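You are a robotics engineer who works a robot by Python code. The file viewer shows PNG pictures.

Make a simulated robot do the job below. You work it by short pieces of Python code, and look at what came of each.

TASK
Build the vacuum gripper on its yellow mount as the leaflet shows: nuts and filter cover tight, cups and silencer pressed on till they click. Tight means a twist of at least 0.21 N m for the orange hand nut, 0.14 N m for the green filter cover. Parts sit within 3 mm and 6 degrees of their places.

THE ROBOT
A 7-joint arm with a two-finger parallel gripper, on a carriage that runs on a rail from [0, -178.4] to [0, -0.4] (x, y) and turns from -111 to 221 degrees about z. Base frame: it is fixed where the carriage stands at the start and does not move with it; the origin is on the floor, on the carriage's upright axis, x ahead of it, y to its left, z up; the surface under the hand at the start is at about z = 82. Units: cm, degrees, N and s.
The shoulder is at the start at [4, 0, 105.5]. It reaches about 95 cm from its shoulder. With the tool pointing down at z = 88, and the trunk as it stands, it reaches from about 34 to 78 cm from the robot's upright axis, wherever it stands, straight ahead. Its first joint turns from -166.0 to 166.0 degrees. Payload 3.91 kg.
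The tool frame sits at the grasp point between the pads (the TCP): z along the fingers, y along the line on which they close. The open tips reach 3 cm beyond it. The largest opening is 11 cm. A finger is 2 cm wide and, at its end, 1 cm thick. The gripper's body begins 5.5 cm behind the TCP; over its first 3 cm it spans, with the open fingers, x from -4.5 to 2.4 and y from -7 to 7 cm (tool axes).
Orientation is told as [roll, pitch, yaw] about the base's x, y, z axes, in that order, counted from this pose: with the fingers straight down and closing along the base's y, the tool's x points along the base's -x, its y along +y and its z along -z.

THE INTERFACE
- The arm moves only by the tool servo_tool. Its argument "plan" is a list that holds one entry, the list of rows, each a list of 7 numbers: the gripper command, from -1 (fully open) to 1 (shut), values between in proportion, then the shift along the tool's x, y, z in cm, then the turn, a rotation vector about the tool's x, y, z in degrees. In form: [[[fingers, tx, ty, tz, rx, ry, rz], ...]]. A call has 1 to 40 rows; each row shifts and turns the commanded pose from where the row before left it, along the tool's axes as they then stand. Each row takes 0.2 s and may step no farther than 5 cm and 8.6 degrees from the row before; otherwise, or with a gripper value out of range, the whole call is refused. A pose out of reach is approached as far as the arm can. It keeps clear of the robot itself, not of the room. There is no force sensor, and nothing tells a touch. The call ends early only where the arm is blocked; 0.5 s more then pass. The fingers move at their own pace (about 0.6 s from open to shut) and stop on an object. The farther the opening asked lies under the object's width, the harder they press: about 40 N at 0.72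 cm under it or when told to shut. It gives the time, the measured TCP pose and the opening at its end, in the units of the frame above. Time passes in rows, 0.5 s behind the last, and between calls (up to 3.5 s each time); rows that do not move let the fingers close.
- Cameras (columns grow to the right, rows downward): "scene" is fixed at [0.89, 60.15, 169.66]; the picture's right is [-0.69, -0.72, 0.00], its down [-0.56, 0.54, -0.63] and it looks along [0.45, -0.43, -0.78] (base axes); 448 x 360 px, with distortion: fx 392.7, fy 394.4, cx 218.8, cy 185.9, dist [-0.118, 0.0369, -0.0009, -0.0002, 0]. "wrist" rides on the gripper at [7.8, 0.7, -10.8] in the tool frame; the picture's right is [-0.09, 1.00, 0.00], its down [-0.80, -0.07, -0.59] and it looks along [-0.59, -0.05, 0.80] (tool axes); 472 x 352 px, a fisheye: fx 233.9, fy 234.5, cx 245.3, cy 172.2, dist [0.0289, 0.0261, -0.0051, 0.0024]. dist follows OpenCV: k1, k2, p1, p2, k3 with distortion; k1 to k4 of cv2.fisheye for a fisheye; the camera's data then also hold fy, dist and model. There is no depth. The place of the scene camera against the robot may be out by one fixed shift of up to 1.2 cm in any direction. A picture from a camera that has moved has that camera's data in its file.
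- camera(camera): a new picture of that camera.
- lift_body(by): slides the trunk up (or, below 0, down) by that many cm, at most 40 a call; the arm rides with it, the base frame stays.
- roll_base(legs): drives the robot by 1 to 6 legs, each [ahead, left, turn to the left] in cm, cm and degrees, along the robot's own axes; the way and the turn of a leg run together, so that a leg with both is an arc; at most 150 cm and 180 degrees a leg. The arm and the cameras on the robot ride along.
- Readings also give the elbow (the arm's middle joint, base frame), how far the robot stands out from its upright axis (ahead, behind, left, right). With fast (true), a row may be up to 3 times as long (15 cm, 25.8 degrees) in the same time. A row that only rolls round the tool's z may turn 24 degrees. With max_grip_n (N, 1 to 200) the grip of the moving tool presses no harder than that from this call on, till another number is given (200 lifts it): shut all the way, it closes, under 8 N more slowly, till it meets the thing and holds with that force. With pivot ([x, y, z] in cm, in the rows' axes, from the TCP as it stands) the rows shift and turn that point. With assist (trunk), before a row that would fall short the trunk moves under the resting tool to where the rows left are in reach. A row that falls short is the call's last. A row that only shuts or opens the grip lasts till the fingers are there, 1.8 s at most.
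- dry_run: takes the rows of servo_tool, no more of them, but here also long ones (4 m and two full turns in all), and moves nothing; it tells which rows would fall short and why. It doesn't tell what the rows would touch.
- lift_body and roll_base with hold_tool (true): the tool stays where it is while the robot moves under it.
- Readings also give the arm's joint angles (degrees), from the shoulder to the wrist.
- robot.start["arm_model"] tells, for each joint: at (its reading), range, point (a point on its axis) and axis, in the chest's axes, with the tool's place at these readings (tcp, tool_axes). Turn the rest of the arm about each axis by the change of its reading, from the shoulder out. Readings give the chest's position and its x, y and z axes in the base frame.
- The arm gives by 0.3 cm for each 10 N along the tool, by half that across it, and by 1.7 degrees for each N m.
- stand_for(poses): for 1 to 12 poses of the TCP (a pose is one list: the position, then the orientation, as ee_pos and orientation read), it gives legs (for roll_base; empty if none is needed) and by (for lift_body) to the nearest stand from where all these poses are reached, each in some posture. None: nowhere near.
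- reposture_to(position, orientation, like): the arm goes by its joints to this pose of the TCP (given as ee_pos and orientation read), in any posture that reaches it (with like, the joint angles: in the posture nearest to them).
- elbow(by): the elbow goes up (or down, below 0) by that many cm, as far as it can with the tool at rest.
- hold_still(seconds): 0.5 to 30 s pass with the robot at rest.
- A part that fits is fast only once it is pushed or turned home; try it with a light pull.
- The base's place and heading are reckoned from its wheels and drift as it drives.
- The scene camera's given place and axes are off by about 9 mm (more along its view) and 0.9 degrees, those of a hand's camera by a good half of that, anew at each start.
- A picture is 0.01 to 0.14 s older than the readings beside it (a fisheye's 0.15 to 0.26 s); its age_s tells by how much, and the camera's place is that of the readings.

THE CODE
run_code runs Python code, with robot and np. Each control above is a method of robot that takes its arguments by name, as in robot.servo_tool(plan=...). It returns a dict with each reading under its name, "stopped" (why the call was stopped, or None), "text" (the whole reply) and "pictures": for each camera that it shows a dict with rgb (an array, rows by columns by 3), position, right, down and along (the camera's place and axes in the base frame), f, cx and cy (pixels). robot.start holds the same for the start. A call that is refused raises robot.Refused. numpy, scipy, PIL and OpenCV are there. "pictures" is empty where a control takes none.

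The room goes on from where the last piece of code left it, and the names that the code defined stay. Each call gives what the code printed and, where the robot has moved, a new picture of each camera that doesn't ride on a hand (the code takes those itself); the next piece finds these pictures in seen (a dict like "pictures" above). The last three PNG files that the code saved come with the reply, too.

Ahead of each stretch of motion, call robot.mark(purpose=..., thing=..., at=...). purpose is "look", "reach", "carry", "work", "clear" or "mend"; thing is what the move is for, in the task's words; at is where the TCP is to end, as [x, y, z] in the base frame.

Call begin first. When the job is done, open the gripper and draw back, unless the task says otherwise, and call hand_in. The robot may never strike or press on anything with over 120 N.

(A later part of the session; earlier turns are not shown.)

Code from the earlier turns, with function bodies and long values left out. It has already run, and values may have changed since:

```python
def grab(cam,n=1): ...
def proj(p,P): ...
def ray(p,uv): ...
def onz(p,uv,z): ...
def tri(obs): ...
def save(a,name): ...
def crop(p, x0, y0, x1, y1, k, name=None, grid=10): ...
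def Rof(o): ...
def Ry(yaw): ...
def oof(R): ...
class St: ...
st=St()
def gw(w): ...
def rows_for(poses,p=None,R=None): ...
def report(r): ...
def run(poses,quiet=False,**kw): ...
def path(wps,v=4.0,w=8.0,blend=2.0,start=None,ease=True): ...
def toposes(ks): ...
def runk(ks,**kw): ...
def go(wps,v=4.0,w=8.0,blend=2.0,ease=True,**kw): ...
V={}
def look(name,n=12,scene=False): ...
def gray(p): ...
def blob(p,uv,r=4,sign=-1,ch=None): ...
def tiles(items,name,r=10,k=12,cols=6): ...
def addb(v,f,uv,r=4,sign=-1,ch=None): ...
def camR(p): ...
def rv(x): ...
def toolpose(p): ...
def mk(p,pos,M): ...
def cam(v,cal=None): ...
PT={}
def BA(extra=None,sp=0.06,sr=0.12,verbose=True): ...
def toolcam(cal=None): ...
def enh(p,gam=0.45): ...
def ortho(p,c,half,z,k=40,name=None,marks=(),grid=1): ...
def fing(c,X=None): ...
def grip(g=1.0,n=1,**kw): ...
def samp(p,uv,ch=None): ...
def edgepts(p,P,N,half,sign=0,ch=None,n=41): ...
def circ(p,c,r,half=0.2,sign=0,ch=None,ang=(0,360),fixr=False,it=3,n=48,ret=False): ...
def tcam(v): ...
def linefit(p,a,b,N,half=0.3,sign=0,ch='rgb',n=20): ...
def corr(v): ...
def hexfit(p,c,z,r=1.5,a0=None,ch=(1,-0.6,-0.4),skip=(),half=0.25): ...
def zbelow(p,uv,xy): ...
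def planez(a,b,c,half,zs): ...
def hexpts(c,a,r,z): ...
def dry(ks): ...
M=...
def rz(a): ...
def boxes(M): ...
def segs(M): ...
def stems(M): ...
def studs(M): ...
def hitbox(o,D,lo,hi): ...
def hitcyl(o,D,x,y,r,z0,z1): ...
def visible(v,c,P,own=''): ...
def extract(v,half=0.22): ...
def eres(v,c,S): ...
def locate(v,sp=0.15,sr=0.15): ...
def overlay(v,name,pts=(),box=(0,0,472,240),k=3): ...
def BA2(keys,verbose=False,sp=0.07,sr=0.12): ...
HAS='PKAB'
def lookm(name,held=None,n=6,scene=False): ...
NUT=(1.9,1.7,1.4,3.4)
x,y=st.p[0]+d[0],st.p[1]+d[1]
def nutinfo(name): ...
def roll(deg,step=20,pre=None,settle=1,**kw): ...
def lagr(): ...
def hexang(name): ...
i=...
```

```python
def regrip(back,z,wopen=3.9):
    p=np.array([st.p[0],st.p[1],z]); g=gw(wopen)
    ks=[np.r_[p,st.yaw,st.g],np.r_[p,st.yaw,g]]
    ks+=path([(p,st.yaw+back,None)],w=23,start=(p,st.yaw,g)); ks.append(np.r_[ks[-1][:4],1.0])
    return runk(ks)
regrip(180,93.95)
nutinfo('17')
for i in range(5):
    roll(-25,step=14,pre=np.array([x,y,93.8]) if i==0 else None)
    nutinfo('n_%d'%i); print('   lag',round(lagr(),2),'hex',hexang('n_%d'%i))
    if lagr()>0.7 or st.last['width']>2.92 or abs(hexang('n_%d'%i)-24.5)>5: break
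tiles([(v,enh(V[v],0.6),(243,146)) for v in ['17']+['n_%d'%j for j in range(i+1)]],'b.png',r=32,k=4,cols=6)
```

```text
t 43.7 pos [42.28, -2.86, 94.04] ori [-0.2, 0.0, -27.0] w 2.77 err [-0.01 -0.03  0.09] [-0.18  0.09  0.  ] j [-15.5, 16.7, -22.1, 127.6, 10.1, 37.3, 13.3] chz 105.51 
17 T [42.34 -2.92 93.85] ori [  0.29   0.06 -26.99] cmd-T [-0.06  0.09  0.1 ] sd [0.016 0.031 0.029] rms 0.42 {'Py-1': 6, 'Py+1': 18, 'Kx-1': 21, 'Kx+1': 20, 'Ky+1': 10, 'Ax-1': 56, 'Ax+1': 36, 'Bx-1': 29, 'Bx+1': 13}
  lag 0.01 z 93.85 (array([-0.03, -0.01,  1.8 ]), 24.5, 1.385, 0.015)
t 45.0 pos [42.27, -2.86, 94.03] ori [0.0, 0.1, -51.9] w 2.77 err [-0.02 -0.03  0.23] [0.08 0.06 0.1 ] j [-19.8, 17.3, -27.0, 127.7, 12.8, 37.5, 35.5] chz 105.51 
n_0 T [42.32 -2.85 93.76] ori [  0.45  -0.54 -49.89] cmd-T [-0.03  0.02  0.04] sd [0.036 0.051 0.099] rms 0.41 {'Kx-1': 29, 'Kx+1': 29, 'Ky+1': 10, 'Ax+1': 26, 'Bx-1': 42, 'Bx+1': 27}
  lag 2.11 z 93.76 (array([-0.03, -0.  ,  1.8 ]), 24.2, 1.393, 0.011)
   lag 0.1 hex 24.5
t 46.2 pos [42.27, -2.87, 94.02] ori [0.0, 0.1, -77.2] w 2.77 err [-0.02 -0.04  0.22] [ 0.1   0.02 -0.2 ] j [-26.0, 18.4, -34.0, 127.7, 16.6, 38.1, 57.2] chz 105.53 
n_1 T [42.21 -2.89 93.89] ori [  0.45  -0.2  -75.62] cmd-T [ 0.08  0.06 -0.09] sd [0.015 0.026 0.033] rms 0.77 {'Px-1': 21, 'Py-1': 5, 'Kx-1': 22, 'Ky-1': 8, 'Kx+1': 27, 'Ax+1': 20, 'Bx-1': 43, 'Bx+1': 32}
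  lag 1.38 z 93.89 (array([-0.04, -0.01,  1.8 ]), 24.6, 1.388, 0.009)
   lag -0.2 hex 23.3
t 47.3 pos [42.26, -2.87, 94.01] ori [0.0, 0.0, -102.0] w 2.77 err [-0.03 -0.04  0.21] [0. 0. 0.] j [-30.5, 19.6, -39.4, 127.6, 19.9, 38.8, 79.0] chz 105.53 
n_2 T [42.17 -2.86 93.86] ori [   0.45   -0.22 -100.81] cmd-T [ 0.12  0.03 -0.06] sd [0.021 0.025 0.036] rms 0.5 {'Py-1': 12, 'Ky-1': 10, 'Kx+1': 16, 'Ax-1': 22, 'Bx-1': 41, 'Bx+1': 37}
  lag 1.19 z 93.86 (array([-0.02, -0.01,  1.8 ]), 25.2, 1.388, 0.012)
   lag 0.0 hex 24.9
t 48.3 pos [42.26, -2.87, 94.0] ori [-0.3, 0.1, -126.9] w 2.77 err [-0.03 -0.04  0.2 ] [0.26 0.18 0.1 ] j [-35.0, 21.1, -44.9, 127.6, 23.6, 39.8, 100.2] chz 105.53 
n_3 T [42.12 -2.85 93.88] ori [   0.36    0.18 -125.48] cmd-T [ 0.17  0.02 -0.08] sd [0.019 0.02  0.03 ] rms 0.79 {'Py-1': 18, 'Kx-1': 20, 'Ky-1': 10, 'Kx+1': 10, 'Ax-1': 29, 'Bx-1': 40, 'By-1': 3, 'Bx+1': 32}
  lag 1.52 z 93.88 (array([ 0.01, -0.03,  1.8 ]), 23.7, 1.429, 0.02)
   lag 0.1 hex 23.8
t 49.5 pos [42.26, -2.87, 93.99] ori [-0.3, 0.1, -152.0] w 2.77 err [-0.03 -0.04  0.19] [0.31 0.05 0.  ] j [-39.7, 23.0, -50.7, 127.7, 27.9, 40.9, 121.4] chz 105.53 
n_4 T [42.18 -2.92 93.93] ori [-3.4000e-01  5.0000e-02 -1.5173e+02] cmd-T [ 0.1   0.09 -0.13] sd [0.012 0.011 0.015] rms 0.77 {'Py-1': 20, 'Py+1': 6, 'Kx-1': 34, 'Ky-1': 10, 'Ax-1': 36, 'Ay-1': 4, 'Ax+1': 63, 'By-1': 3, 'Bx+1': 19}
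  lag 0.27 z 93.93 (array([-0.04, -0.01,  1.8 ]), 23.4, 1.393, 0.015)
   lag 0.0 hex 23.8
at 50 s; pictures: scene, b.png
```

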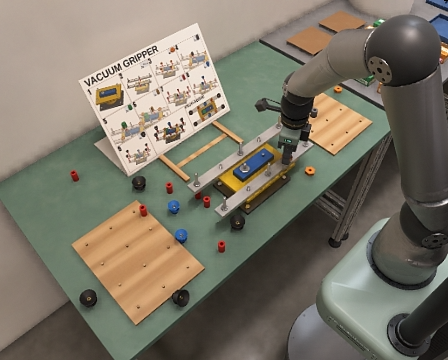

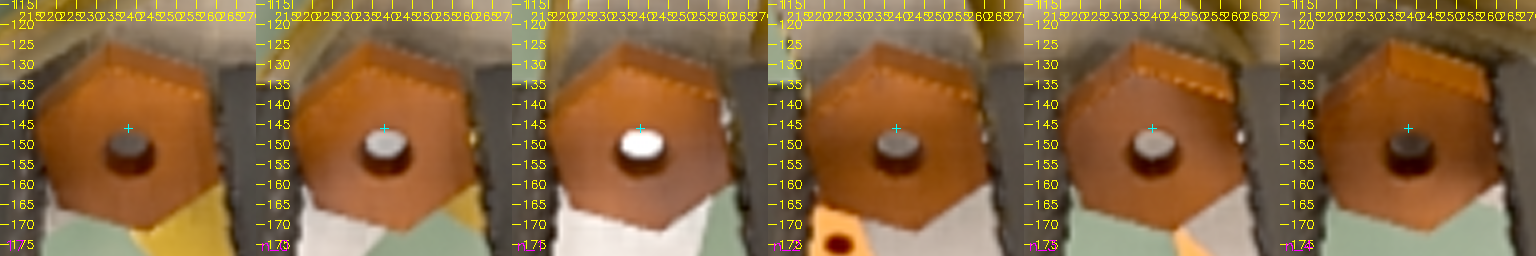

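```python
roll(-50,step=14,max_grip_n=22,settle=0)
look('18',6); print('   lag',round(lagr(),2),'hex',hexang('18'))
print(st.last['text'])
tiles([(v,enh(V[v],0.6),(243,146)) for v in ['n_4','18']],'b.png',r=32,k=6,cols=2)
```

```text
t 51.1 pos [42.34, -2.83, 93.99] ori [-0.1, -0.1, 158.1] w 2.81 err [0.05 0.   0.19] [0.13 0.06 0.1 ] j [-48.6, 28.9, -62.5, 127.7, 37.7, 44.8, 162.5] chz 105.53 
   lag 0.1 hex 24.4
time: 51.1
ee_pos: [42.34, -2.83, 93.99]
orientation: [-0.1, -0.1, 158.1]
width: 2.81
joint angles: [-48.6, 28.9, -62.5, 127.7, 37.7, 44.8, 162.5]
elbow: [19.64, 12.87, 138.03]
joints allow a turn about the tool's z of: [30.0, -360.0]
trunk travel left (down, up): [-50.0, 9.0]
robot x, y, heading: [0.03, 0.13, 0.1]
stands out: [51.9, 20.9, 24.3, 199.4]
chest position: [-0.01, -0.04, 105.53]
chest axes: [[1.0, 0.0, 0.0], [0.0, 1.0, 0.0], [0.0, 0.0, 1.0]]
at 51 s; pictures: scene, b.png
```

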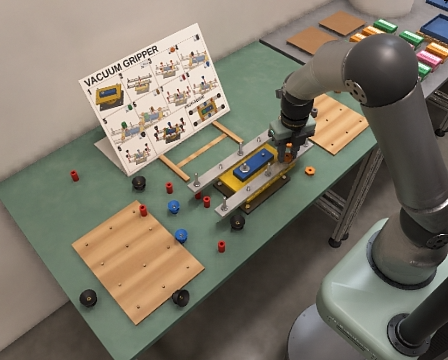

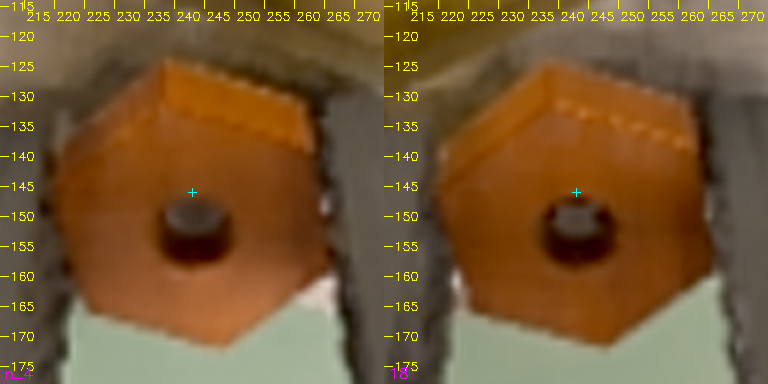

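```python
V['18'].update(has=HAS,cyl=[],held=NUT); locate('18')
for v in ('12','13','16','18'):
    c=cam(v); t=tcam(v); h=circ(t,[0,0,1.8],0.42,0.2,1,(1,0,0)); uv=proj(t,h[0])[0]
    print(v,np.round(c['T'],3),np.round(h[0],3),'nut top z',zbelow(c,uv,studs(M)['s1'][:2]))
S=grab('scene',8); V['S18']=S
crop(S,270,130,310,175,22,'b.png',5)
crop(enh(V['18'],0.6),200,100,290,180,10,'a.png',10)
```

```text
18 T [42.18 -2.89 93.89] ori [-1.4000e-01  2.0000e-02  1.5828e+02] cmd-T [ 0.11  0.05 -0.09] sd [0.012 0.01  0.013] rms 0.52 {'Py+1': 15, 'Kx-1': 34, 'Ky-1': 10, 'Kx+1': 34, 'Ky+1': 6, 'Ax-1': 12, 'Ay-1': 7, 'Ax+1': 83, 'Bx+1': 30}
12 [42.185 -2.853 94.752] [-0.055 -0.007  1.8  ] nut top z [42.19 -2.85 93.05]
13 [42.213 -2.868 94.313] [-0.033 -0.004  1.8  ] nut top z [42.19 -2.85 92.52]
16 [42.195 -2.892 94.069] [-0.039 -0.007  1.8  ] nut top z [42.18 -2.87 92.28]
18 [42.176 -2.887 93.89 ] [-0.079 -0.014  1.8  ] nut top z [42.18 -2.87 92.21]
at 51 s; pictures: b.png, a.png
```

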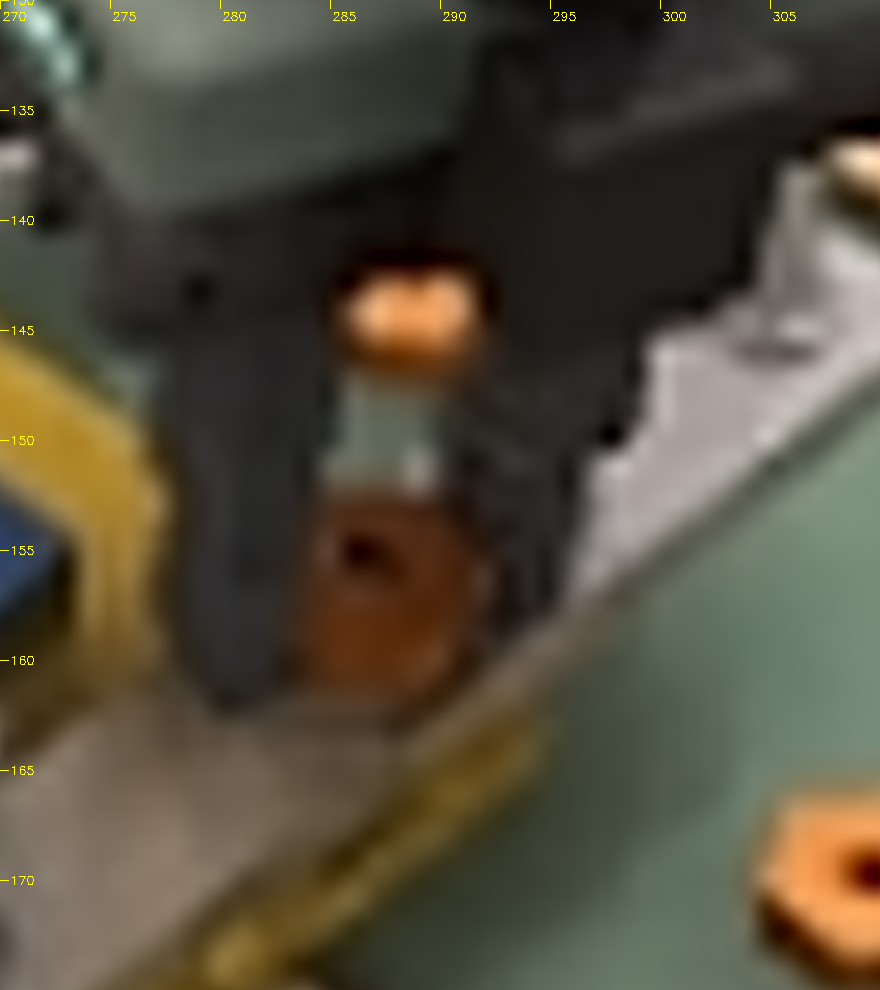

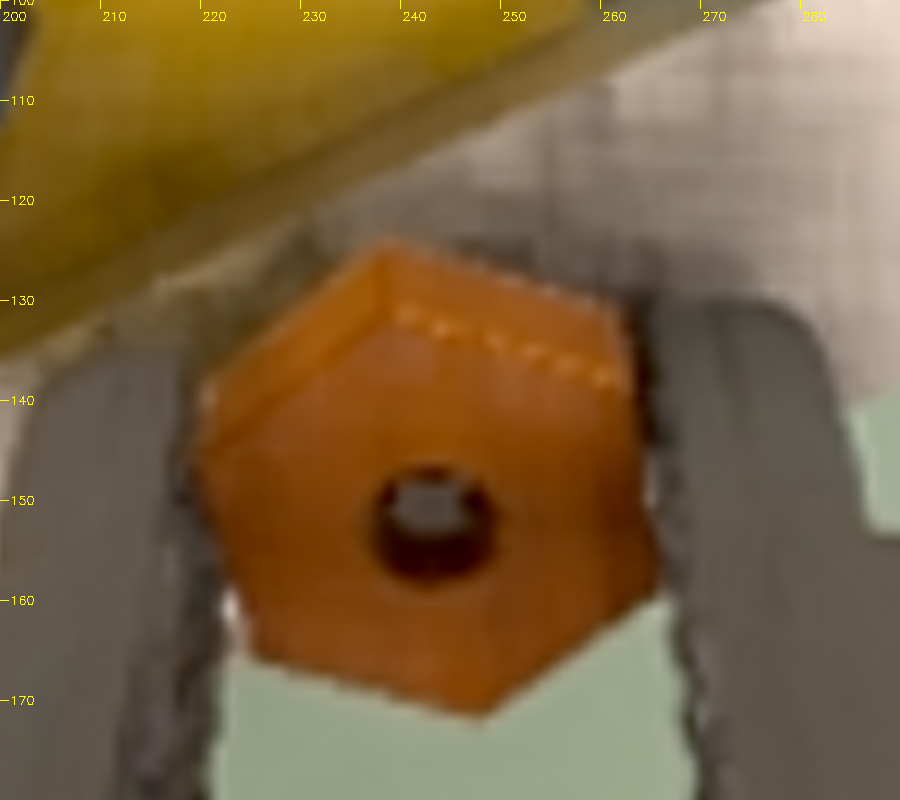

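```python
regrip(240,93.9)
look('19',4); print('   lag',round(lagr(),2),'hex',hexang('19'))
names=['19']
for i in range(4):
    roll(-55,step=18,pre=np.array([x,y,93.78]) if i==0 else None,settle=0)
    nm='m_%d'%i; look(nm,5); names.append(nm); print('   lag',round(lagr(),2),'hex',hexang(nm))
    if lagr()>0.55 or st.last['width']>2.88 or abs(hexang(nm)-24.5)>3: break
tiles([(v,enh(V[v],0.6),(243,146)) for v in names],'b.png',r=32,k=5,cols=5)
```

```text
t 55.3 pos [42.33, -2.85, 94.03] ori [0.2, -0.1, 38.2] w 2.99 err [ 0.04 -0.02  0.13] [0.22 0.04 0.2 ] j [-5.4, 15.9, -10.9, 127.7, 5.3, 36.9, -47.5] chz 105.51 
   lag 0.2 hex 26.8
t 56.9 pos [42.31, -2.82, 94.01] ori [0.2, 0.0, -16.7] w 2.99 err [0.02 0.01 0.23] [ 0.19 -0.06  0.3 ] j [-14.7, 16.5, -21.3, 127.8, 10.2, 37.0, 2.9] chz 105.51 
   lag 0.3 hex 22.1
at 57 s; pictures: scene, b.png
```

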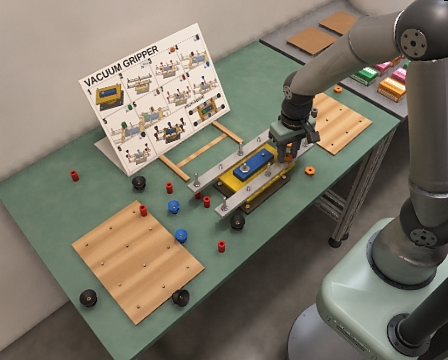

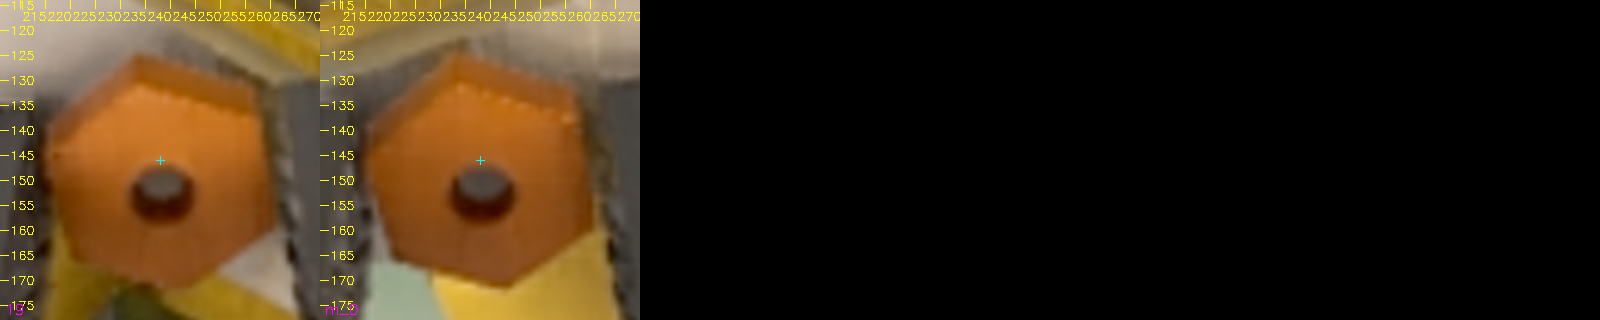

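```python
names=['m_0']
for i in range(1,5):
    roll(-42,step=18,settle=0)
    nm='m_%d'%i; look(nm,5); names.append(nm); print('   lag',round(lagr(),2),'hex',hexang(nm))
    if lagr()>0.55 or st.last['width']>3.06 or abs(hexang(nm)-23.5)>4.5: break
tiles([(v,enh(V[v],0.6),(243,146)) for v in names],'b.png',r=32,k=5,cols=5)
```

```text
t 58.1 pos [42.32, -2.8, 94.0] ori [0.3, 0.0, -59.3] w 2.99 err [0.03 0.03 0.22] [ 0.15 -0.26 -0.3 ] j [-22.3, 17.6, -29.8, 127.9, 14.4, 37.4, 41.5] chz 105.51 
   lag -0.3 hex 22.2
t 59.2 pos [42.34, -2.8, 93.98] ori [0.2, 0.0, -101.3] w 2.99 err [0.05 0.03 0.2 ] [-0.04 -0.2  -0.3 ] j [-31.9, 19.9, -40.8, 127.8, 20.9, 38.5, 77.5] chz 105.56 
   lag -0.3 hex 24.8
t 60.3 pos [42.36, -2.8, 93.97] ori [0.2, 0.0, -143.0] w 2.99 err [0.07 0.03 0.19] [-0.16 -0.12 -0.  ] j [-39.7, 22.9, -50.4, 127.8, 27.4, 40.3, 113.0] chz 105.56 
   lag 0.0 hex 23.5
t 61.4 pos [42.37, -2.82, 93.96] ori [0.2, 0.0, 175.1] w 2.99 err [0.08 0.01 0.18] [-0.2   0.02  0.1 ] j [-47.2, 27.6, -60.3, 127.7, 35.5, 43.5, 147.4] chz 105.56 
   lag 0.1 hex 24.0
at 61 s; pictures: scene, b.png
```

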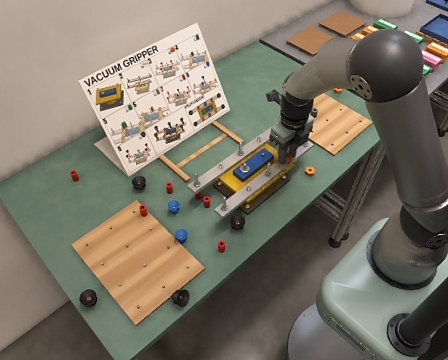

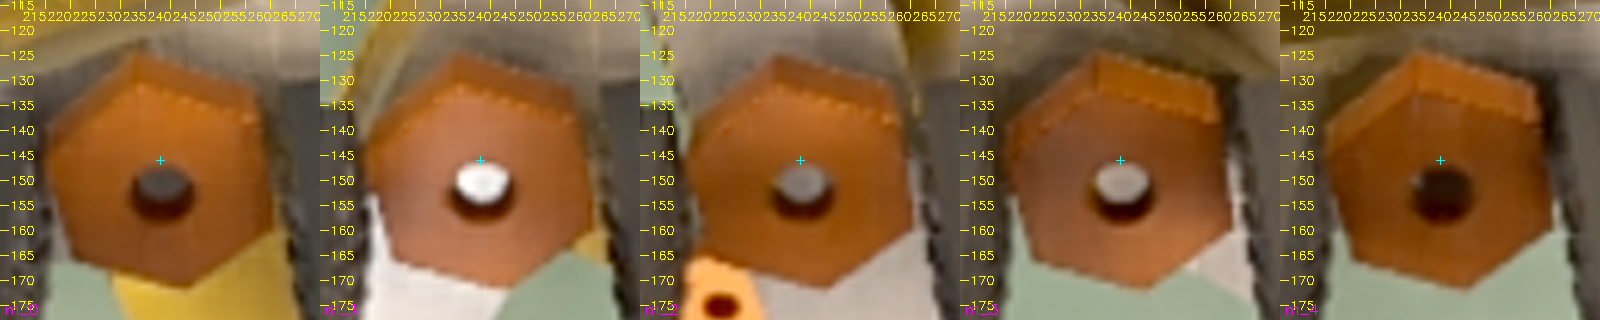

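```python
regrip(306.5,93.85)
look('20',4); h0=hexang('20'); print('   lag',round(lagr(),2),'hex',h0)
names=['20']; turned=0
for i in range(6):
    roll(-48,step=20,settle=0); turned+=48
    nm='k_%d'%i; look(nm,5); names.append(nm); print('   turned',turned,'lag',round(lagr(),2),'hex',hexang(nm))
    if lagr()>0.55 or st.last['width']>3.0 or abs(hexang(nm)-h0)>5: break
tiles([(v,enh(V[v],0.6),(243,146)) for v in names],'b.png',r=32,k=3.5,cols=7) if False else tiles([(v,enh(V[v],0.6),(243,146)) for v in names],'b.png',r=30,k=4,cols=7)
```

```text
t 66.0 pos [42.34, -2.81, 94.0] ori [0.2, 0.0, 121.5] w 2.91 err [0.05 0.02 0.15] [-0.1   0.17 -0.  ] j [10.0, 15.8, 6.5, 127.7, -3.2, 36.8, -122.7] chz 105.52 
   lag 0.0 hex 30.3
t 67.2 pos [42.36, -2.81, 93.98] ori [0.2, 0.0, 73.6] w 2.91 err [0.07 0.02 0.13] [0.06 0.19 0.1 ] j [2.3, 15.8, -2.2, 127.6, 0.9, 36.9, -78.6] chz 105.52 
   turned 48 lag 0.1 hex 30.8
t 68.3 pos [42.36, -2.83, 93.97] ori [0.2, 0.1, 25.4] w 2.91 err [0.07 0.   0.12] [ 0.14  0.18 -0.1 ] j [-8.0, 16.1, -13.8, 127.6, 6.5, 37.0, -35.9] chz 105.48 
   turned 96 lag -0.1 hex 30.5
t 69.4 pos [42.35, -2.84, 93.95] ori [0.2, 0.1, -22.7] w 2.91 err [ 0.06 -0.01  0.1 ] [ 0.22  0.02 -0.2 ] j [-16.0, 16.8, -22.8, 127.7, 11.0, 37.2, 8.0] chz 105.48 
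   turned 144 lag -0.2 hex 27.8
t 70.8 pos [42.26, -2.92, 93.96] ori [0.1, 0.2, -70.3] w 2.91 err [-0.03 -0.09  0.11] [ 0.22 -0.03  0.2 ] j [-24.4, 18.1, -32.3, 127.8, 16.0, 37.7, 50.9] chz 105.47 
   turned 192 lag 0.2 hex 28.2
t 71.9 pos [42.26, -2.91, 94.01] ori [0.0, 0.2, -118.2] w 2.8 err [-0.03 -0.08  0.16] [ 0.18 -0.09  0.3 ] j [-34.9, 20.8, -44.7, 127.8, 23.6, 39.3, 91.8] chz 105.51 
   turned 240 lag 0.3 hex 22.1
at 72 s; pictures: scene, b.png
```

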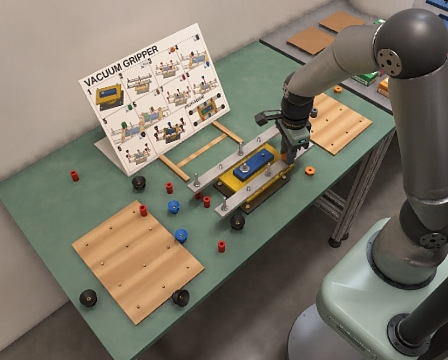

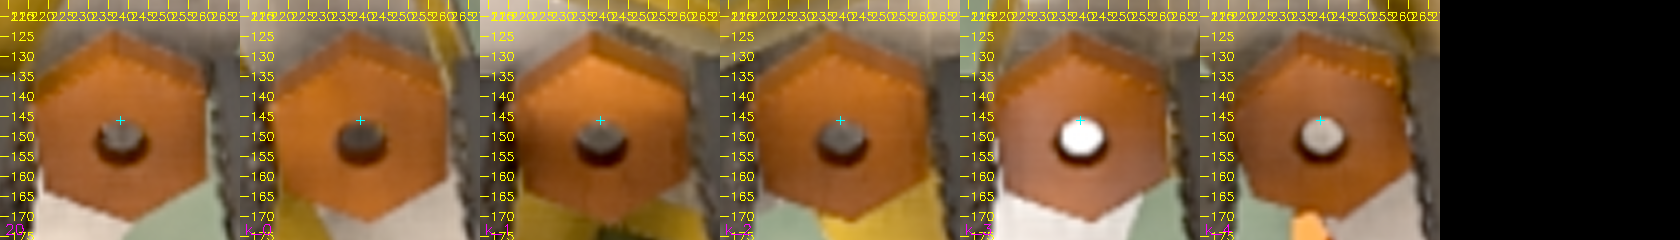

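```python
roll(-12,step=6,settle=0)
look('21',6); print('   lag',round(lagr(),2),'hex',hexang('21'))
tiles([(v,enh(V[v],0.6),(243,146)) for v in ['k_3','k_4','21']],'b.png',r=34,k=8,cols=3)
```

```text
t 73.0 pos [42.26, -2.91, 94.0] ori [0.1, 0.3, -130.5] w 2.8 err [-0.03 -0.08  0.15] [ 0.16 -0.27 -0.  ] j [-37.3, 21.7, -47.5, 127.9, 25.5, 39.7, 102.3] chz 105.51 
   lag 0.0 hex 22.5
at 73 s; pictures: scene, b.png
```

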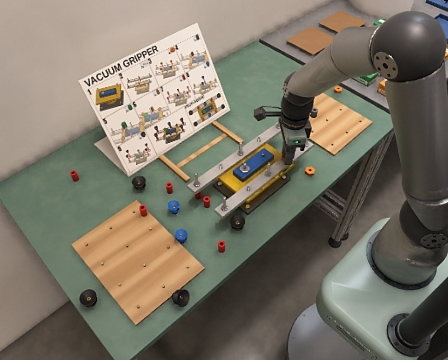

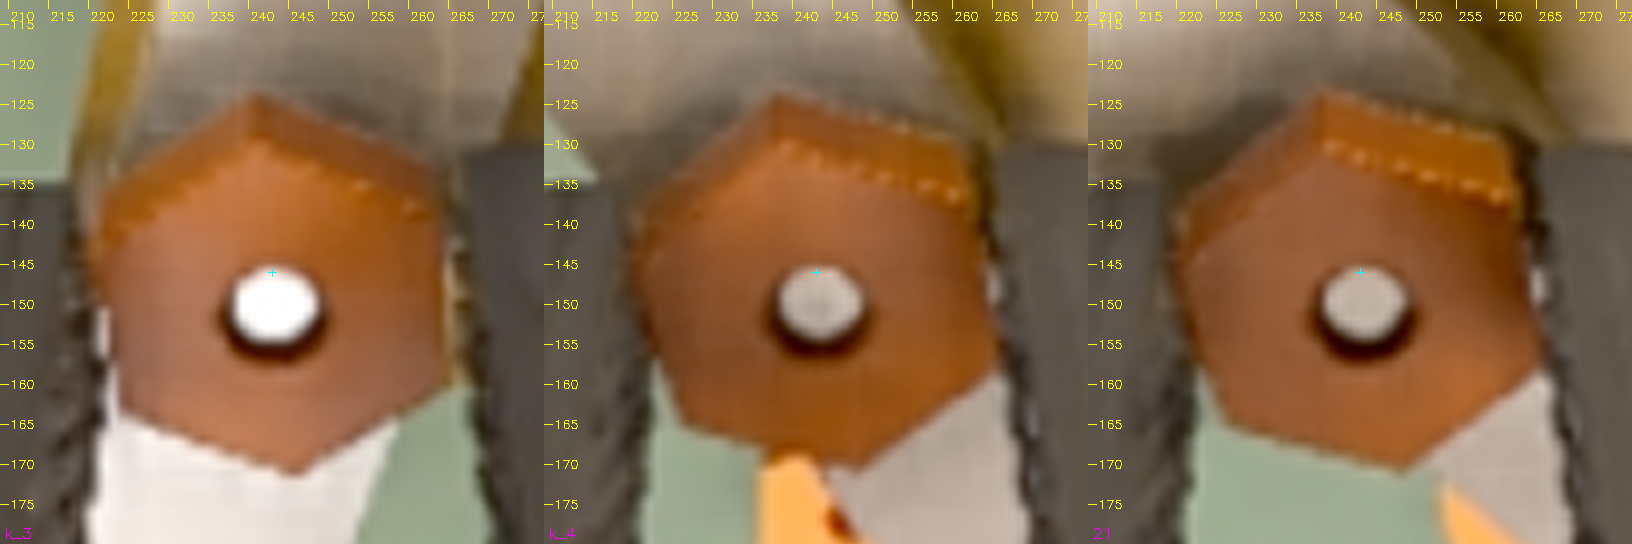

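```python
names=['21']
for i in range(4):
    roll(-22,step=12,settle=0)
    nm='j_%d'%i; look(nm,5); names.append(nm); print('   lag',round(lagr(),2),'hex',hexang(nm))
    if lagr()>0.55 or st.last['width']>2.9 or abs(hexang(nm)-22.5)>4: break
tiles([(v,enh(V[v],0.6),(243,146)) for v in names],'b.png',r=30,k=5,cols=5)
V[nm].update(has=HAS,cyl=[],held=NUT); c=locate(nm); t=tcam(nm); h=circ(t,[0,0,1.9],0.42,0.2,1,(1,0,0)); print(zbelow(c,proj(t,h[0])[0],studs(M)['s1'][:2]))
```

```text
t 74.0 pos [42.26, -2.9, 94.0] ori [0.1, 0.3, -152.4] w 2.8 err [-0.03 -0.07  0.15] [ 0.05 -0.31  0.1 ] j [-41.4, 23.5, -52.6, 127.9, 29.1, 40.8, 120.8] chz 105.5 
   lag 0.1 hex 22.0
t 75.1 pos [42.26, -2.9, 93.99] ori [0.1, 0.2, -174.3] w 2.8 err [-0.03 -0.07  0.14] [-0.08 -0.21  0.2 ] j [-45.4, 26.0, -57.8, 127.9, 33.4, 42.4, 138.9] chz 105.51 
   lag 0.2 hex 22.4
t 76.2 pos [42.26, -2.9, 93.98] ori [0.1, 0.2, 163.7] w 2.8 err [-0.03 -0.07  0.13] [-0.15 -0.16  0.2 ] j [-49.1, 29.0, -63.0, 127.9, 37.9, 44.5, 156.8] chz 105.51 
   lag 0.2 hex 22.9
t 77.2 pos [42.27, -2.92, 93.98] ori [-0.2, -0.1, 141.7] w 2.8 err [-0.02 -0.09  0.13] [ 0.22 -0.05  0.2 ] j [-56.3, 40.2, -75.7, 127.8, 51.3, 53.7, 166.6] chz 105.49 
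   lag 0.2 hex 23.5
j_3 T [42.19 -2.88 93.85] ori [-3.2000e-01  5.0000e-02  1.4377e+02] cmd-T [0.1  0.05 0.  ] sd [0.012 0.011 0.015] rms 0.55 {'Py+1': 9, 'Kx-1': 31, 'Ky-1': 10, 'Kx+1': 34, 'Ky+1': 4, 'Ax-1': 16, 'Ay-1': 7, 'Ax+1': 33, 'Bx+1': 57}
[42.17 -2.86 92.  ]
at 77 s; pictures: scene, b.png
```

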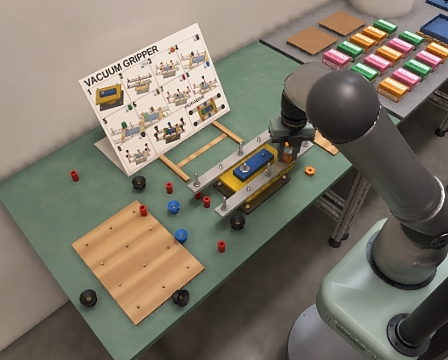

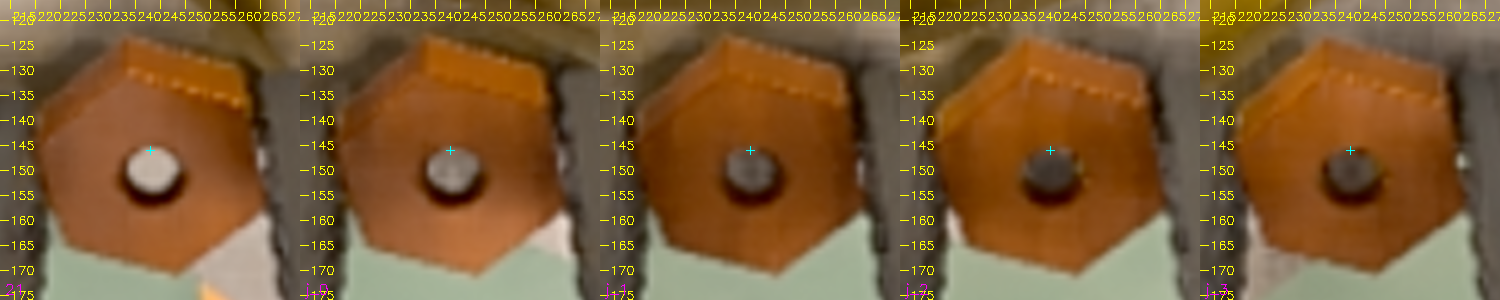

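```python
tiles([('4',enh(V['4'],0.6),(124,199)),('7',enh(V['7'],0.6),(152,21)),('8',enh(V['8'],0.6),(136,21)),('11',enh(V['11'],0.6),(25,60)),('6',enh(V['6'],0.6),(303,12)),('9',enh(V['9'],0.6),(106,112))],'a.png',r=22,k=12,cols=3)
zs=np.arange(81.5,83.3,0.04)
for a,b,c,h in [('9','3',(50,-19),(3,1.8)),('9','2',(43.5,-17),(3.5,3)),('9','0',(43.5,-17),(3.5,3)),('7','8',(59,2),(3,4)),('6','8',(60,2),(3,4)),('6','7',(60,2),(3,4)),('14','9',(33.5,-15),(1.6,3))]:
    print(a,b,planez(a,b,c,h,zs))
```

```text
numpy/lib/_function_base_impl.py:3065: RuntimeWarning: invalid value encountered in divide
  c /= stddev[:, None]
numpy/lib/_function_base_impl.py:3066: RuntimeWarning: invalid value encountered in divide
  c /= stddev[None, :]
9 3 (np.float64(81.5), np.float64(nan))
9 2 (np.float64(81.5), np.float64(-0.3))
9 0 (np.float64(81.5), np.float64(0.02))
7 8 (np.float64(83.26), np.float64(-0.24))
6 8 (np.float64(81.54), np.float64(0.07))
6 7 (np.float64(81.7), np.float64(0.26))
14 9 (np.float64(83.14), np.float64(0.15))
at 77 s; pictures: a.png
```

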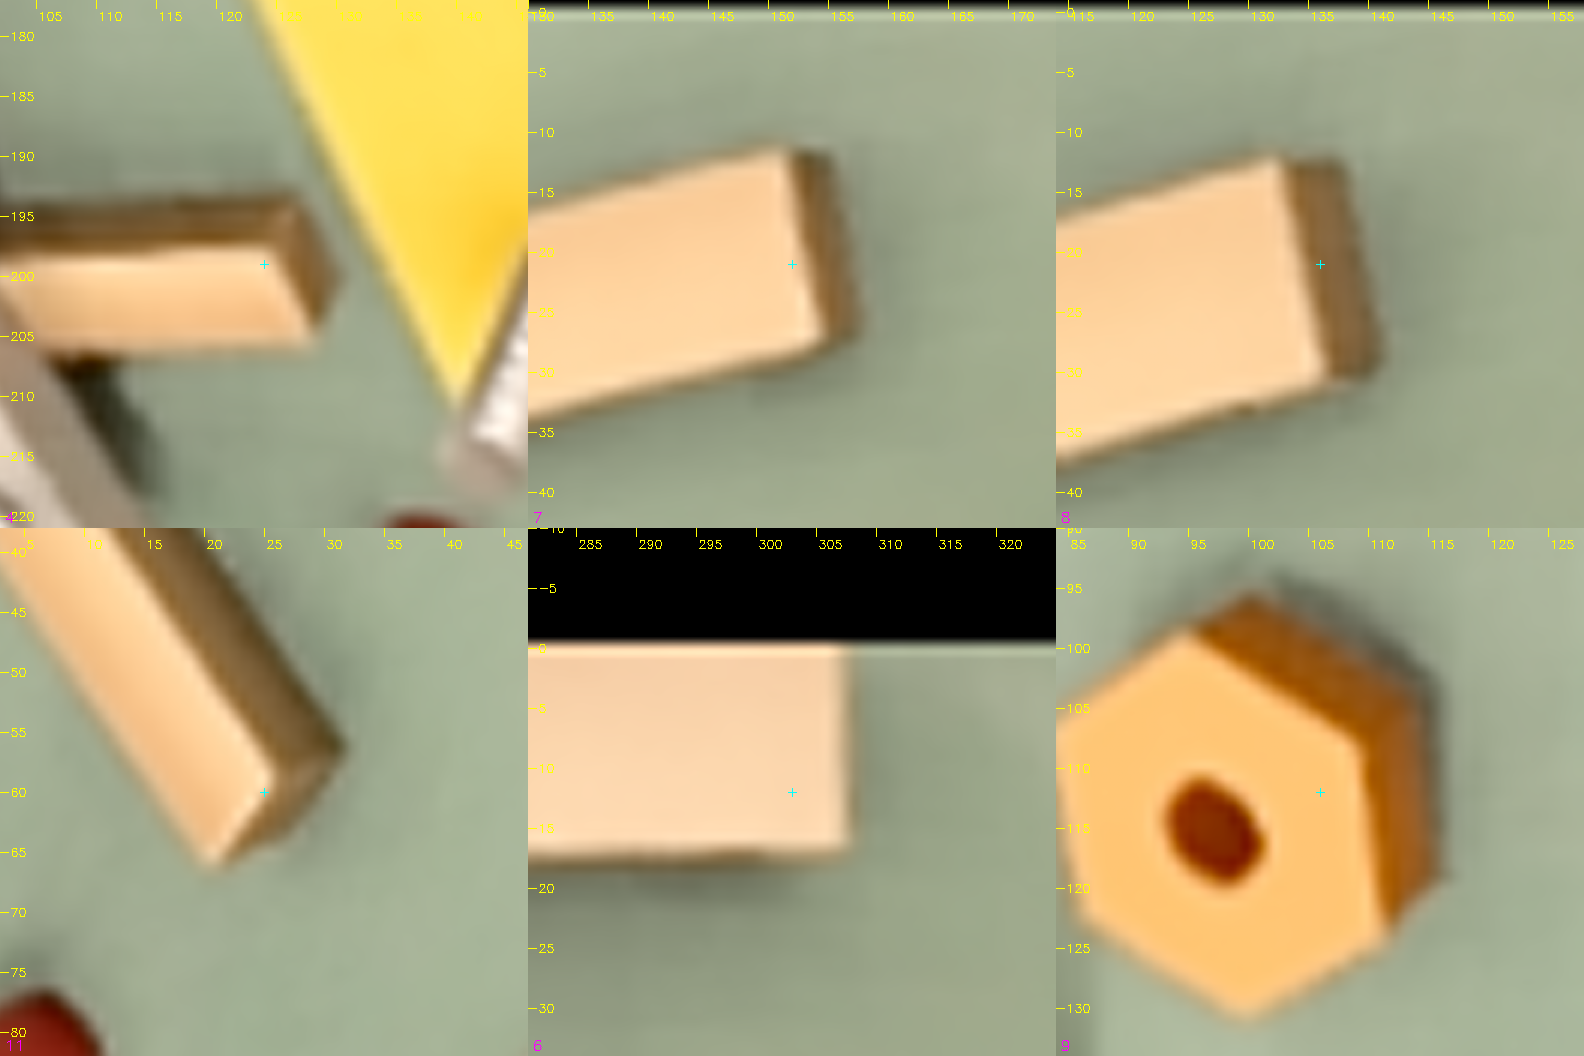

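```python
top=tri([(cam('7'),(154.8,27.7)),(cam('8'),(136.5,30.8)),(cam('6'),(307.7,16.8)),(cam('11'),(20.6,66.8))]); print(top)
top2=tri([(cam('7'),(151.7,11.2)),(cam('8'),(132.7,11.9)),(cam('11'),(26,58.5))]); print(top2)
print(zbelow(cam('7'),(158,27.3),top[0][:2]),zbelow(cam('8'),(141.5,30.3),top[0][:2]),zbelow(cam('8'),(137.8,12.2),top2[0][:2]),zbelow(cam('11'),(31.9,56.2),top2[0][:2]))
t=onz(cam('4'),(124.3,197.6),top[0][2])[0]; print(t,zbelow(cam('4'),(126.8,193.2),t[:2]))
t=onz(cam('9'),(94.8,98.4),83.82)[0]; print(t,zbelow(cam('9'),(100.5,95.3),t[:2]))
print(PT['n3'],PT['B1'],PT['B2'])
```

```text
(array([56.98368887, -2.06126275, 96.11554541]), [array([-15. ,  34.5]), array([-41.1,  52.7]), array([144.7,  55.3]), array([  51.6, -130.6])])
(array([ 51.87268434,  -3.19270131, 103.81306475]), [array([131.3,  10. ]), array([ 874. , 3108.2]), array([-40.5, -43.3])])
[56.93 -3.44 92.92] [56.91 -3.41 91.31] [ 51.89  -3.14 103.29] [ 51.04  -2.79 103.01]
[49.90128344  5.81779398 96.11554541] [49.89  5.82 95.68]
[ 50.12689856 -16.23424822  83.82      ] [ 50.09 -16.19  82.89]
[ 49.90655446 -14.63753858  83.7953003 ] [66.62015184 -3.40724184 84.67625706] [66.41003541 11.6709405  84.65872923]
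at 77 s; pictures: none, as the robot has not moved
```

```python
top=tri([(cam('7'),(154.8,27.7)),(cam('8'),(136.5,30.8)),(cam('6'),(307.7,16.8))]); print(top)
top2=tri([(cam('4'),(124.3,197.6)),(cam('11'),(26,58.5))]); print(top2)
print(zbelow(cam('7'),(158,27.3),top[0][:2]),zbelow(cam('8'),(141.5,30.3),top[0][:2]),zbelow(cam('4'),(126.8,193.2),top2[0][:2]),zbelow(cam('11'),(31.9,56.2),top2[0][:2]))
```

```text
(array([60.51070352, -3.6312836 , 83.65479942]), [array([-0.6, -0.2]), array([ 0.6, -0. ]), array([0.1, 0.2])])
(array([60.62007472, 16.87558571, 83.44235027]), [array([-0. ,  0.1]), array([ 0.1, -0. ])])
[60.51 -3.59 82.57] [60.51 -3.6  82.73] [60.61 16.89 82.45] [60.65 16.86 82.4 ]
at 77 s; pictures: none, as the robot has not moved
```

```python
regrip(307.5,93.8)
look('22',4); h0=hexang('22'); print('   lag',round(lagr(),2),'hex',h0)
names=['22']; turned=0
for i in range(7):
    roll(-40,step=20,settle=0); turned+=40
    nm='k_%d'%i; look(nm,5); names.append(nm); print('   turned',turned,'lag',round(lagr(),2),'hex',hexang(nm))
    if lagr()>0.55 or st.last['width']>3.0 or abs(hexang(nm)-h0)>9.5: break
tiles([(v,enh(V[v],0.6),(243,146)) for v in names],'b.png',r=30,k=5,cols=4)
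```

```text
t 82.3 pos [42.32, -2.8, 93.94] ori [-0.1, -0.1, 89.0] w 2.9 err [0.03 0.03 0.14] [ 0.1 -0.1 -0. ] j [-2.7, 15.8, -7.7, 127.7, 3.7, 36.7, -96.7] chz 105.55 
   lag 0.0 hex 31.3
t 83.4 pos [42.35, -2.82, 93.93] ori [-0.1, -0.2, 49.2] w 2.9 err [0.06 0.01 0.13] [ 0.09 -0.21  0.2 ] j [-11.3, 16.2, -17.5, 127.8, 8.5, 36.8, -61.5] chz 105.48 
   turned 40 lag 0.2 hex 31.4
t 85.0 pos [42.37, -2.85, 93.9] ori [-0.1, 0.0, 8.8] w 2.89 err [ 0.08 -0.02  0.1 ] [-0.1  -0.02 -0.2 ] j [-18.3, 17.2, -25.1, 127.6, 11.7, 37.4, -24.1] chz 105.48 
   turned 80 lag -0.2 hex 31.8
t 86.0 pos [42.33, -2.86, 93.88] ori [-0.1, -0.3, -30.9] w 2.87 err [ 0.04 -0.03  0.08] [-0.24 -0.21  0.1 ] j [-26.9, 18.7, -35.0, 127.7, 17.2, 37.9, 10.6] chz 105.53 
   turned 120 lag 0.1 hex 30.2
t 87.1 pos [42.3, -2.88, 93.87] ori [0.1, -0.2, -71.0] w 2.86 err [ 0.01 -0.05  0.07] [-0.16 -0.16  0.  ] j [-34.0, 20.6, -43.5, 127.8, 22.3, 39.1, 45.8] chz 105.53 
   turned 160 lag 0.0 hex 32.0
t 88.4 pos [42.33, -2.87, 93.9] ori [0.1, 0.1, -111.0] w 2.84 err [ 0.04 -0.04  0.1 ] [ 0.06 -0.13 -0.  ] j [-42.3, 24.2, -53.9, 127.8, 30.3, 41.3, 78.3] chz 105.51 
   turned 200 lag 0.0 hex 33.0
t 89.6 pos [42.31, -2.85, 93.89] ori [0.1, 0.2, -150.9] w 2.82 err [ 0.02 -0.02  0.09] [ 0.01 -0.22  0.1 ] j [-49.0, 29.0, -62.9, 127.9, 38.1, 44.5, 111.1] chz 105.51 
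   turned 240 lag 0.1 hex 33.4
t 91.0 pos [42.33, -2.83, 93.89] ori [0.0, 0.0, 169.1] w 2.81 err [0.04 0.   0.09] [0.  0.  0.1] j [-54.5, 36.4, -71.9, 127.8, 47.3, 50.2, 142.9] chz 105.55 
   turned 280 lag 0.1 hex 36.0
at 91 s; pictures: scene, b.png
```

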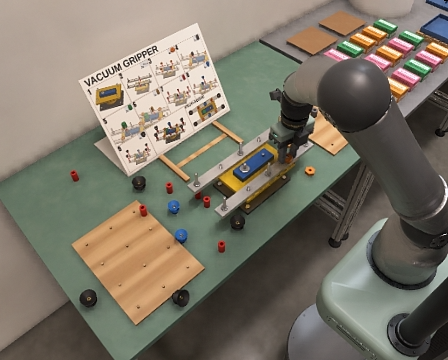

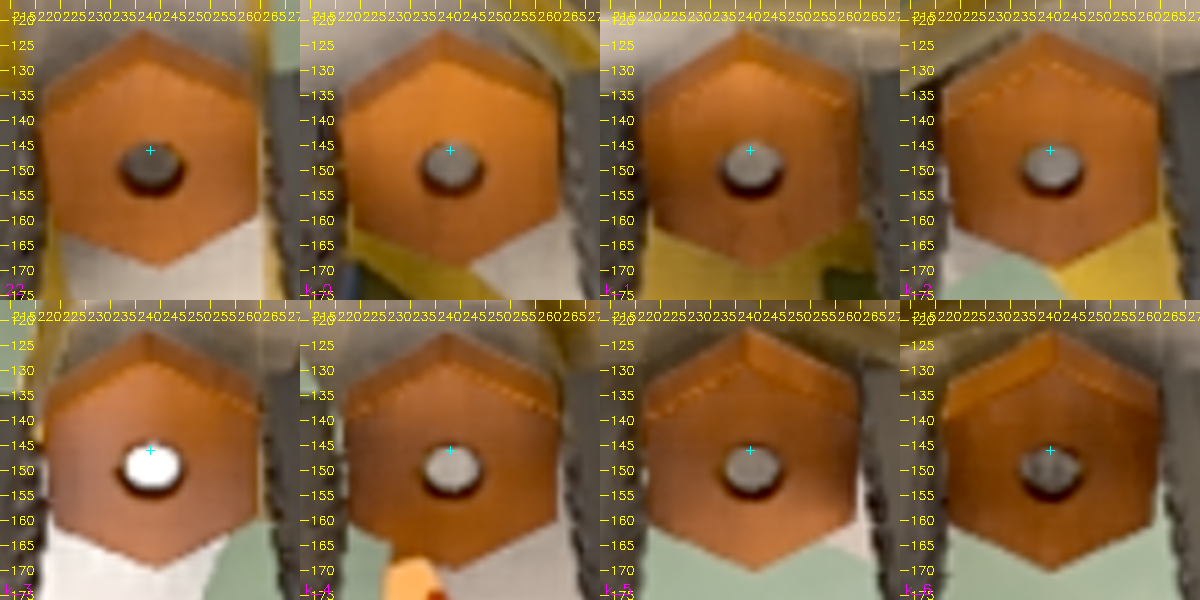

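```python
for nm in ('m_4','j_2','k_6'):
    V[nm].update(has=HAS,cyl=[],held=NUT); c=locate(nm,sr=0.6); t=tcam(nm); h=circ(t,[0,0,1.9],0.42,0.2,1,(1,-1,0)); print(zbelow(c,proj(t,h[0])[0],studs(M)['s1'][:2]),proj(t,h[0]),h[1:], proj(c,studs(M)['s1']))
tiles([(v,enh(V[v],0.6),(243,150)) for v in ['13','15','m_1','21','22','k_3','k_5','k_6']],'b.png',r=10,k=18,cols=4)
print(st.last['text'])
```

```text
m_4 T [42.24 -2.86 93.89] ori [ 2.5000e-01 -1.7000e-01  1.7667e+02] cmd-T [ 0.05  0.03 -0.11] sd [0.017 0.014 0.017] rms 0.36 {'Py-1': 20, 'Py+1': 20, 'Kx-1': 34, 'Ky+1': 5, 'Ax-1': 45, 'Ay-1': 6, 'Ax+1': 87}
[42.19 -2.86 92.17] [[243.30045963 152.90452283]] (0.4234417116389733, 0.007854565388923901) [[243.01979091 150.49414014]]
j_2 T [42.08 -2.83 93.93] ori [2.0000e-01 1.2000e-01 1.6495e+02] cmd-T [ 0.21 -0.   -0.08] sd [0.023 0.011 0.019] rms 0.96 {'Py+1': 17, 'Kx-1': 29, 'Ky-1': 10, 'Ky+1': 6, 'Ax-1': 15, 'Ay-1': 6, 'Ax+1': 62, 'Bx+1': 20}
[42.19 -2.86 92.29] [[243.12251868 151.54305086]] (0.4121059064985541, 0.014304440910394317) [[242.77866839 148.16849941]]
k_6 T [42.19 -2.9  93.85] ori [-6.0000e-02 -1.0000e-02  1.6901e+02] cmd-T [ 0.1   0.07 -0.05] sd [0.018 0.01  0.017] rms 0.38 {'Py+1': 18, 'Kx-1': 34, 'Ky-1': 10, 'Ky+1': 5, 'Ax-1': 43, 'Ay-1': 6, 'Ax+1': 87, 'Bx+1': 11}
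[42.19 -2.87 91.93] [[242.97171508 150.81544871]] (0.4021890047083744, 0.009945846214249793) [[242.4664449  150.41063624]]
time: 91.0
ee_pos: [42.33, -2.83, 93.89]
orientation: [0.0, 0.0, 169.1]
width: 2.81
joint angles: [-54.5, 36.4, -71.9, 127.8, 47.3, 50.2, 142.9]
elbow: [20.7, 17.33, 135.1]
joints allow a turn about the tool's z of: [40.0, -360.0]
trunk travel left (down, up): [-50.0, 9.0]
robot x, y, heading: [0.04, 0.13, 0.1]
stands out: [52.4, 20.9, 24.8, 199.4]
chest position: [-0.01, -0.04, 105.55]
chest axes: [[1.0, 0.0, 0.0], [0.0, 1.0, 0.0], [0.0, 0.0, 1.0]]
at 91 s; pictures: b.png
```

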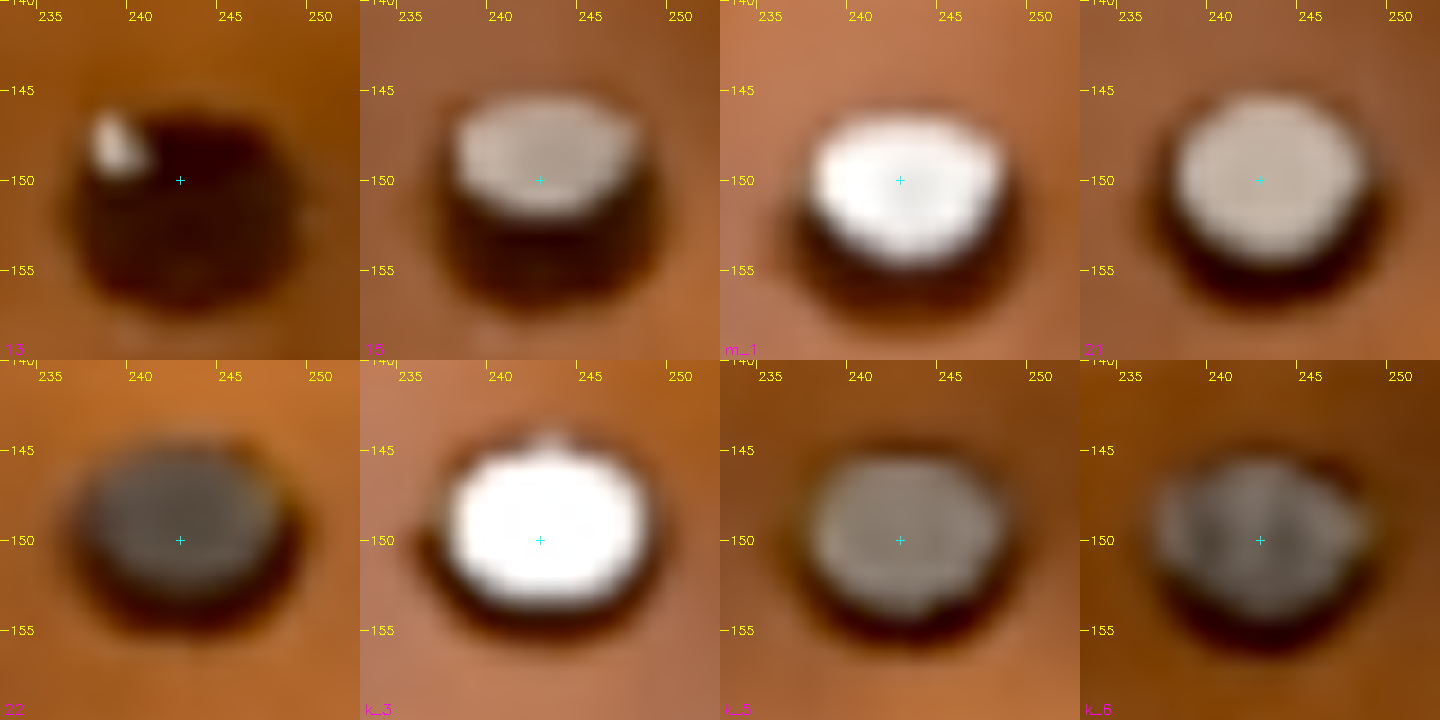

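```python
regrip(180,93.8)
look('23',4); h0=hexfit(tcam('23'),[0,0],2.0,1.38,36,ch=(1,-0.5,-0.5),half=0.12,skip=(0,5))[1]; print('   lag',round(lagr(),2),'hex',h0)
def hexang(name,a0=29): return hexfit(tcam(name),[0,0],2.0,1.38,a0,ch=(1,-0.5,-0.5),half=0.14,skip=(0,5))[1]
names=['23']; turned=0
for i in range(6):
    roll(-30,step=18,settle=0,pre=np.array([x,y,93.7]) if i==0 else None); turned+=30
    nm='k_%d'%i; look(nm,5); names.append(nm); print('   turned',turned,'lag',round(lagr(),2),'hex',hexang(nm,h0))
    if lagr()>0.55 or st.last['width']>2.88 or abs(hexang(nm,h0)-h0)>4: break
tiles([(v,enh(V[v],0.6),(243,146)) for v in names],'b.png',r=30,k=5,cols=4)
```

```text
t 94.8 pos [42.36, -2.84, 93.89] ori [-0.1, 0.2, -10.7] w 2.81 err [ 0.07 -0.01  0.09] [-0.06  0.22  0.3 ] j [-22.3, 17.9, -29.8, 127.6, 14.5, 37.7, -7.1] chz 105.52 
   lag 0.3 hex 33.1
t 96.1 pos [42.35, -2.85, 93.88] ori [0.0, 0.2, -41.0] w 2.81 err [ 0.06 -0.02  0.18] [ 0.13  0.15 -0.  ] j [-27.5, 19.0, -35.9, 127.7, 18.1, 38.2, 19.6] chz 105.53 
   turned 30 lag 0.0 hex 34.5
t 97.3 pos [42.35, -2.85, 93.87] ori [0.1, 0.2, -70.8] w 2.81 err [ 0.06 -0.02  0.17] [ 0.22 -0.03  0.2 ] j [-34.2, 20.9, -43.9, 127.7, 23.2, 39.3, 44.8] chz 105.52 
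   turned 60 lag 0.2 hex 35.8
t 98.5 pos [42.34, -2.85, 93.87] ori [0.1, 0.2, -100.5] w 2.81 err [ 0.05 -0.02  0.17] [ 0.18 -0.14  0.5 ] j [-39.6, 22.9, -50.5, 127.8, 27.9, 40.4, 69.9] chz 105.52 
   turned 90 lag 0.5 hex 36.9
t 99.7 pos [42.34, -2.83, 93.85] ori [0.2, 0.1, -131.0] w 2.98 err [0.05 0.   0.15] [-0.06 -0.22 -0.  ] j [-46.0, 26.7, -58.8, 127.8, 34.5, 42.9, 94.5] chz 105.5 
   turned 120 lag 0.0 hex 9.7
at 100 s; pictures: scene, b.png
```

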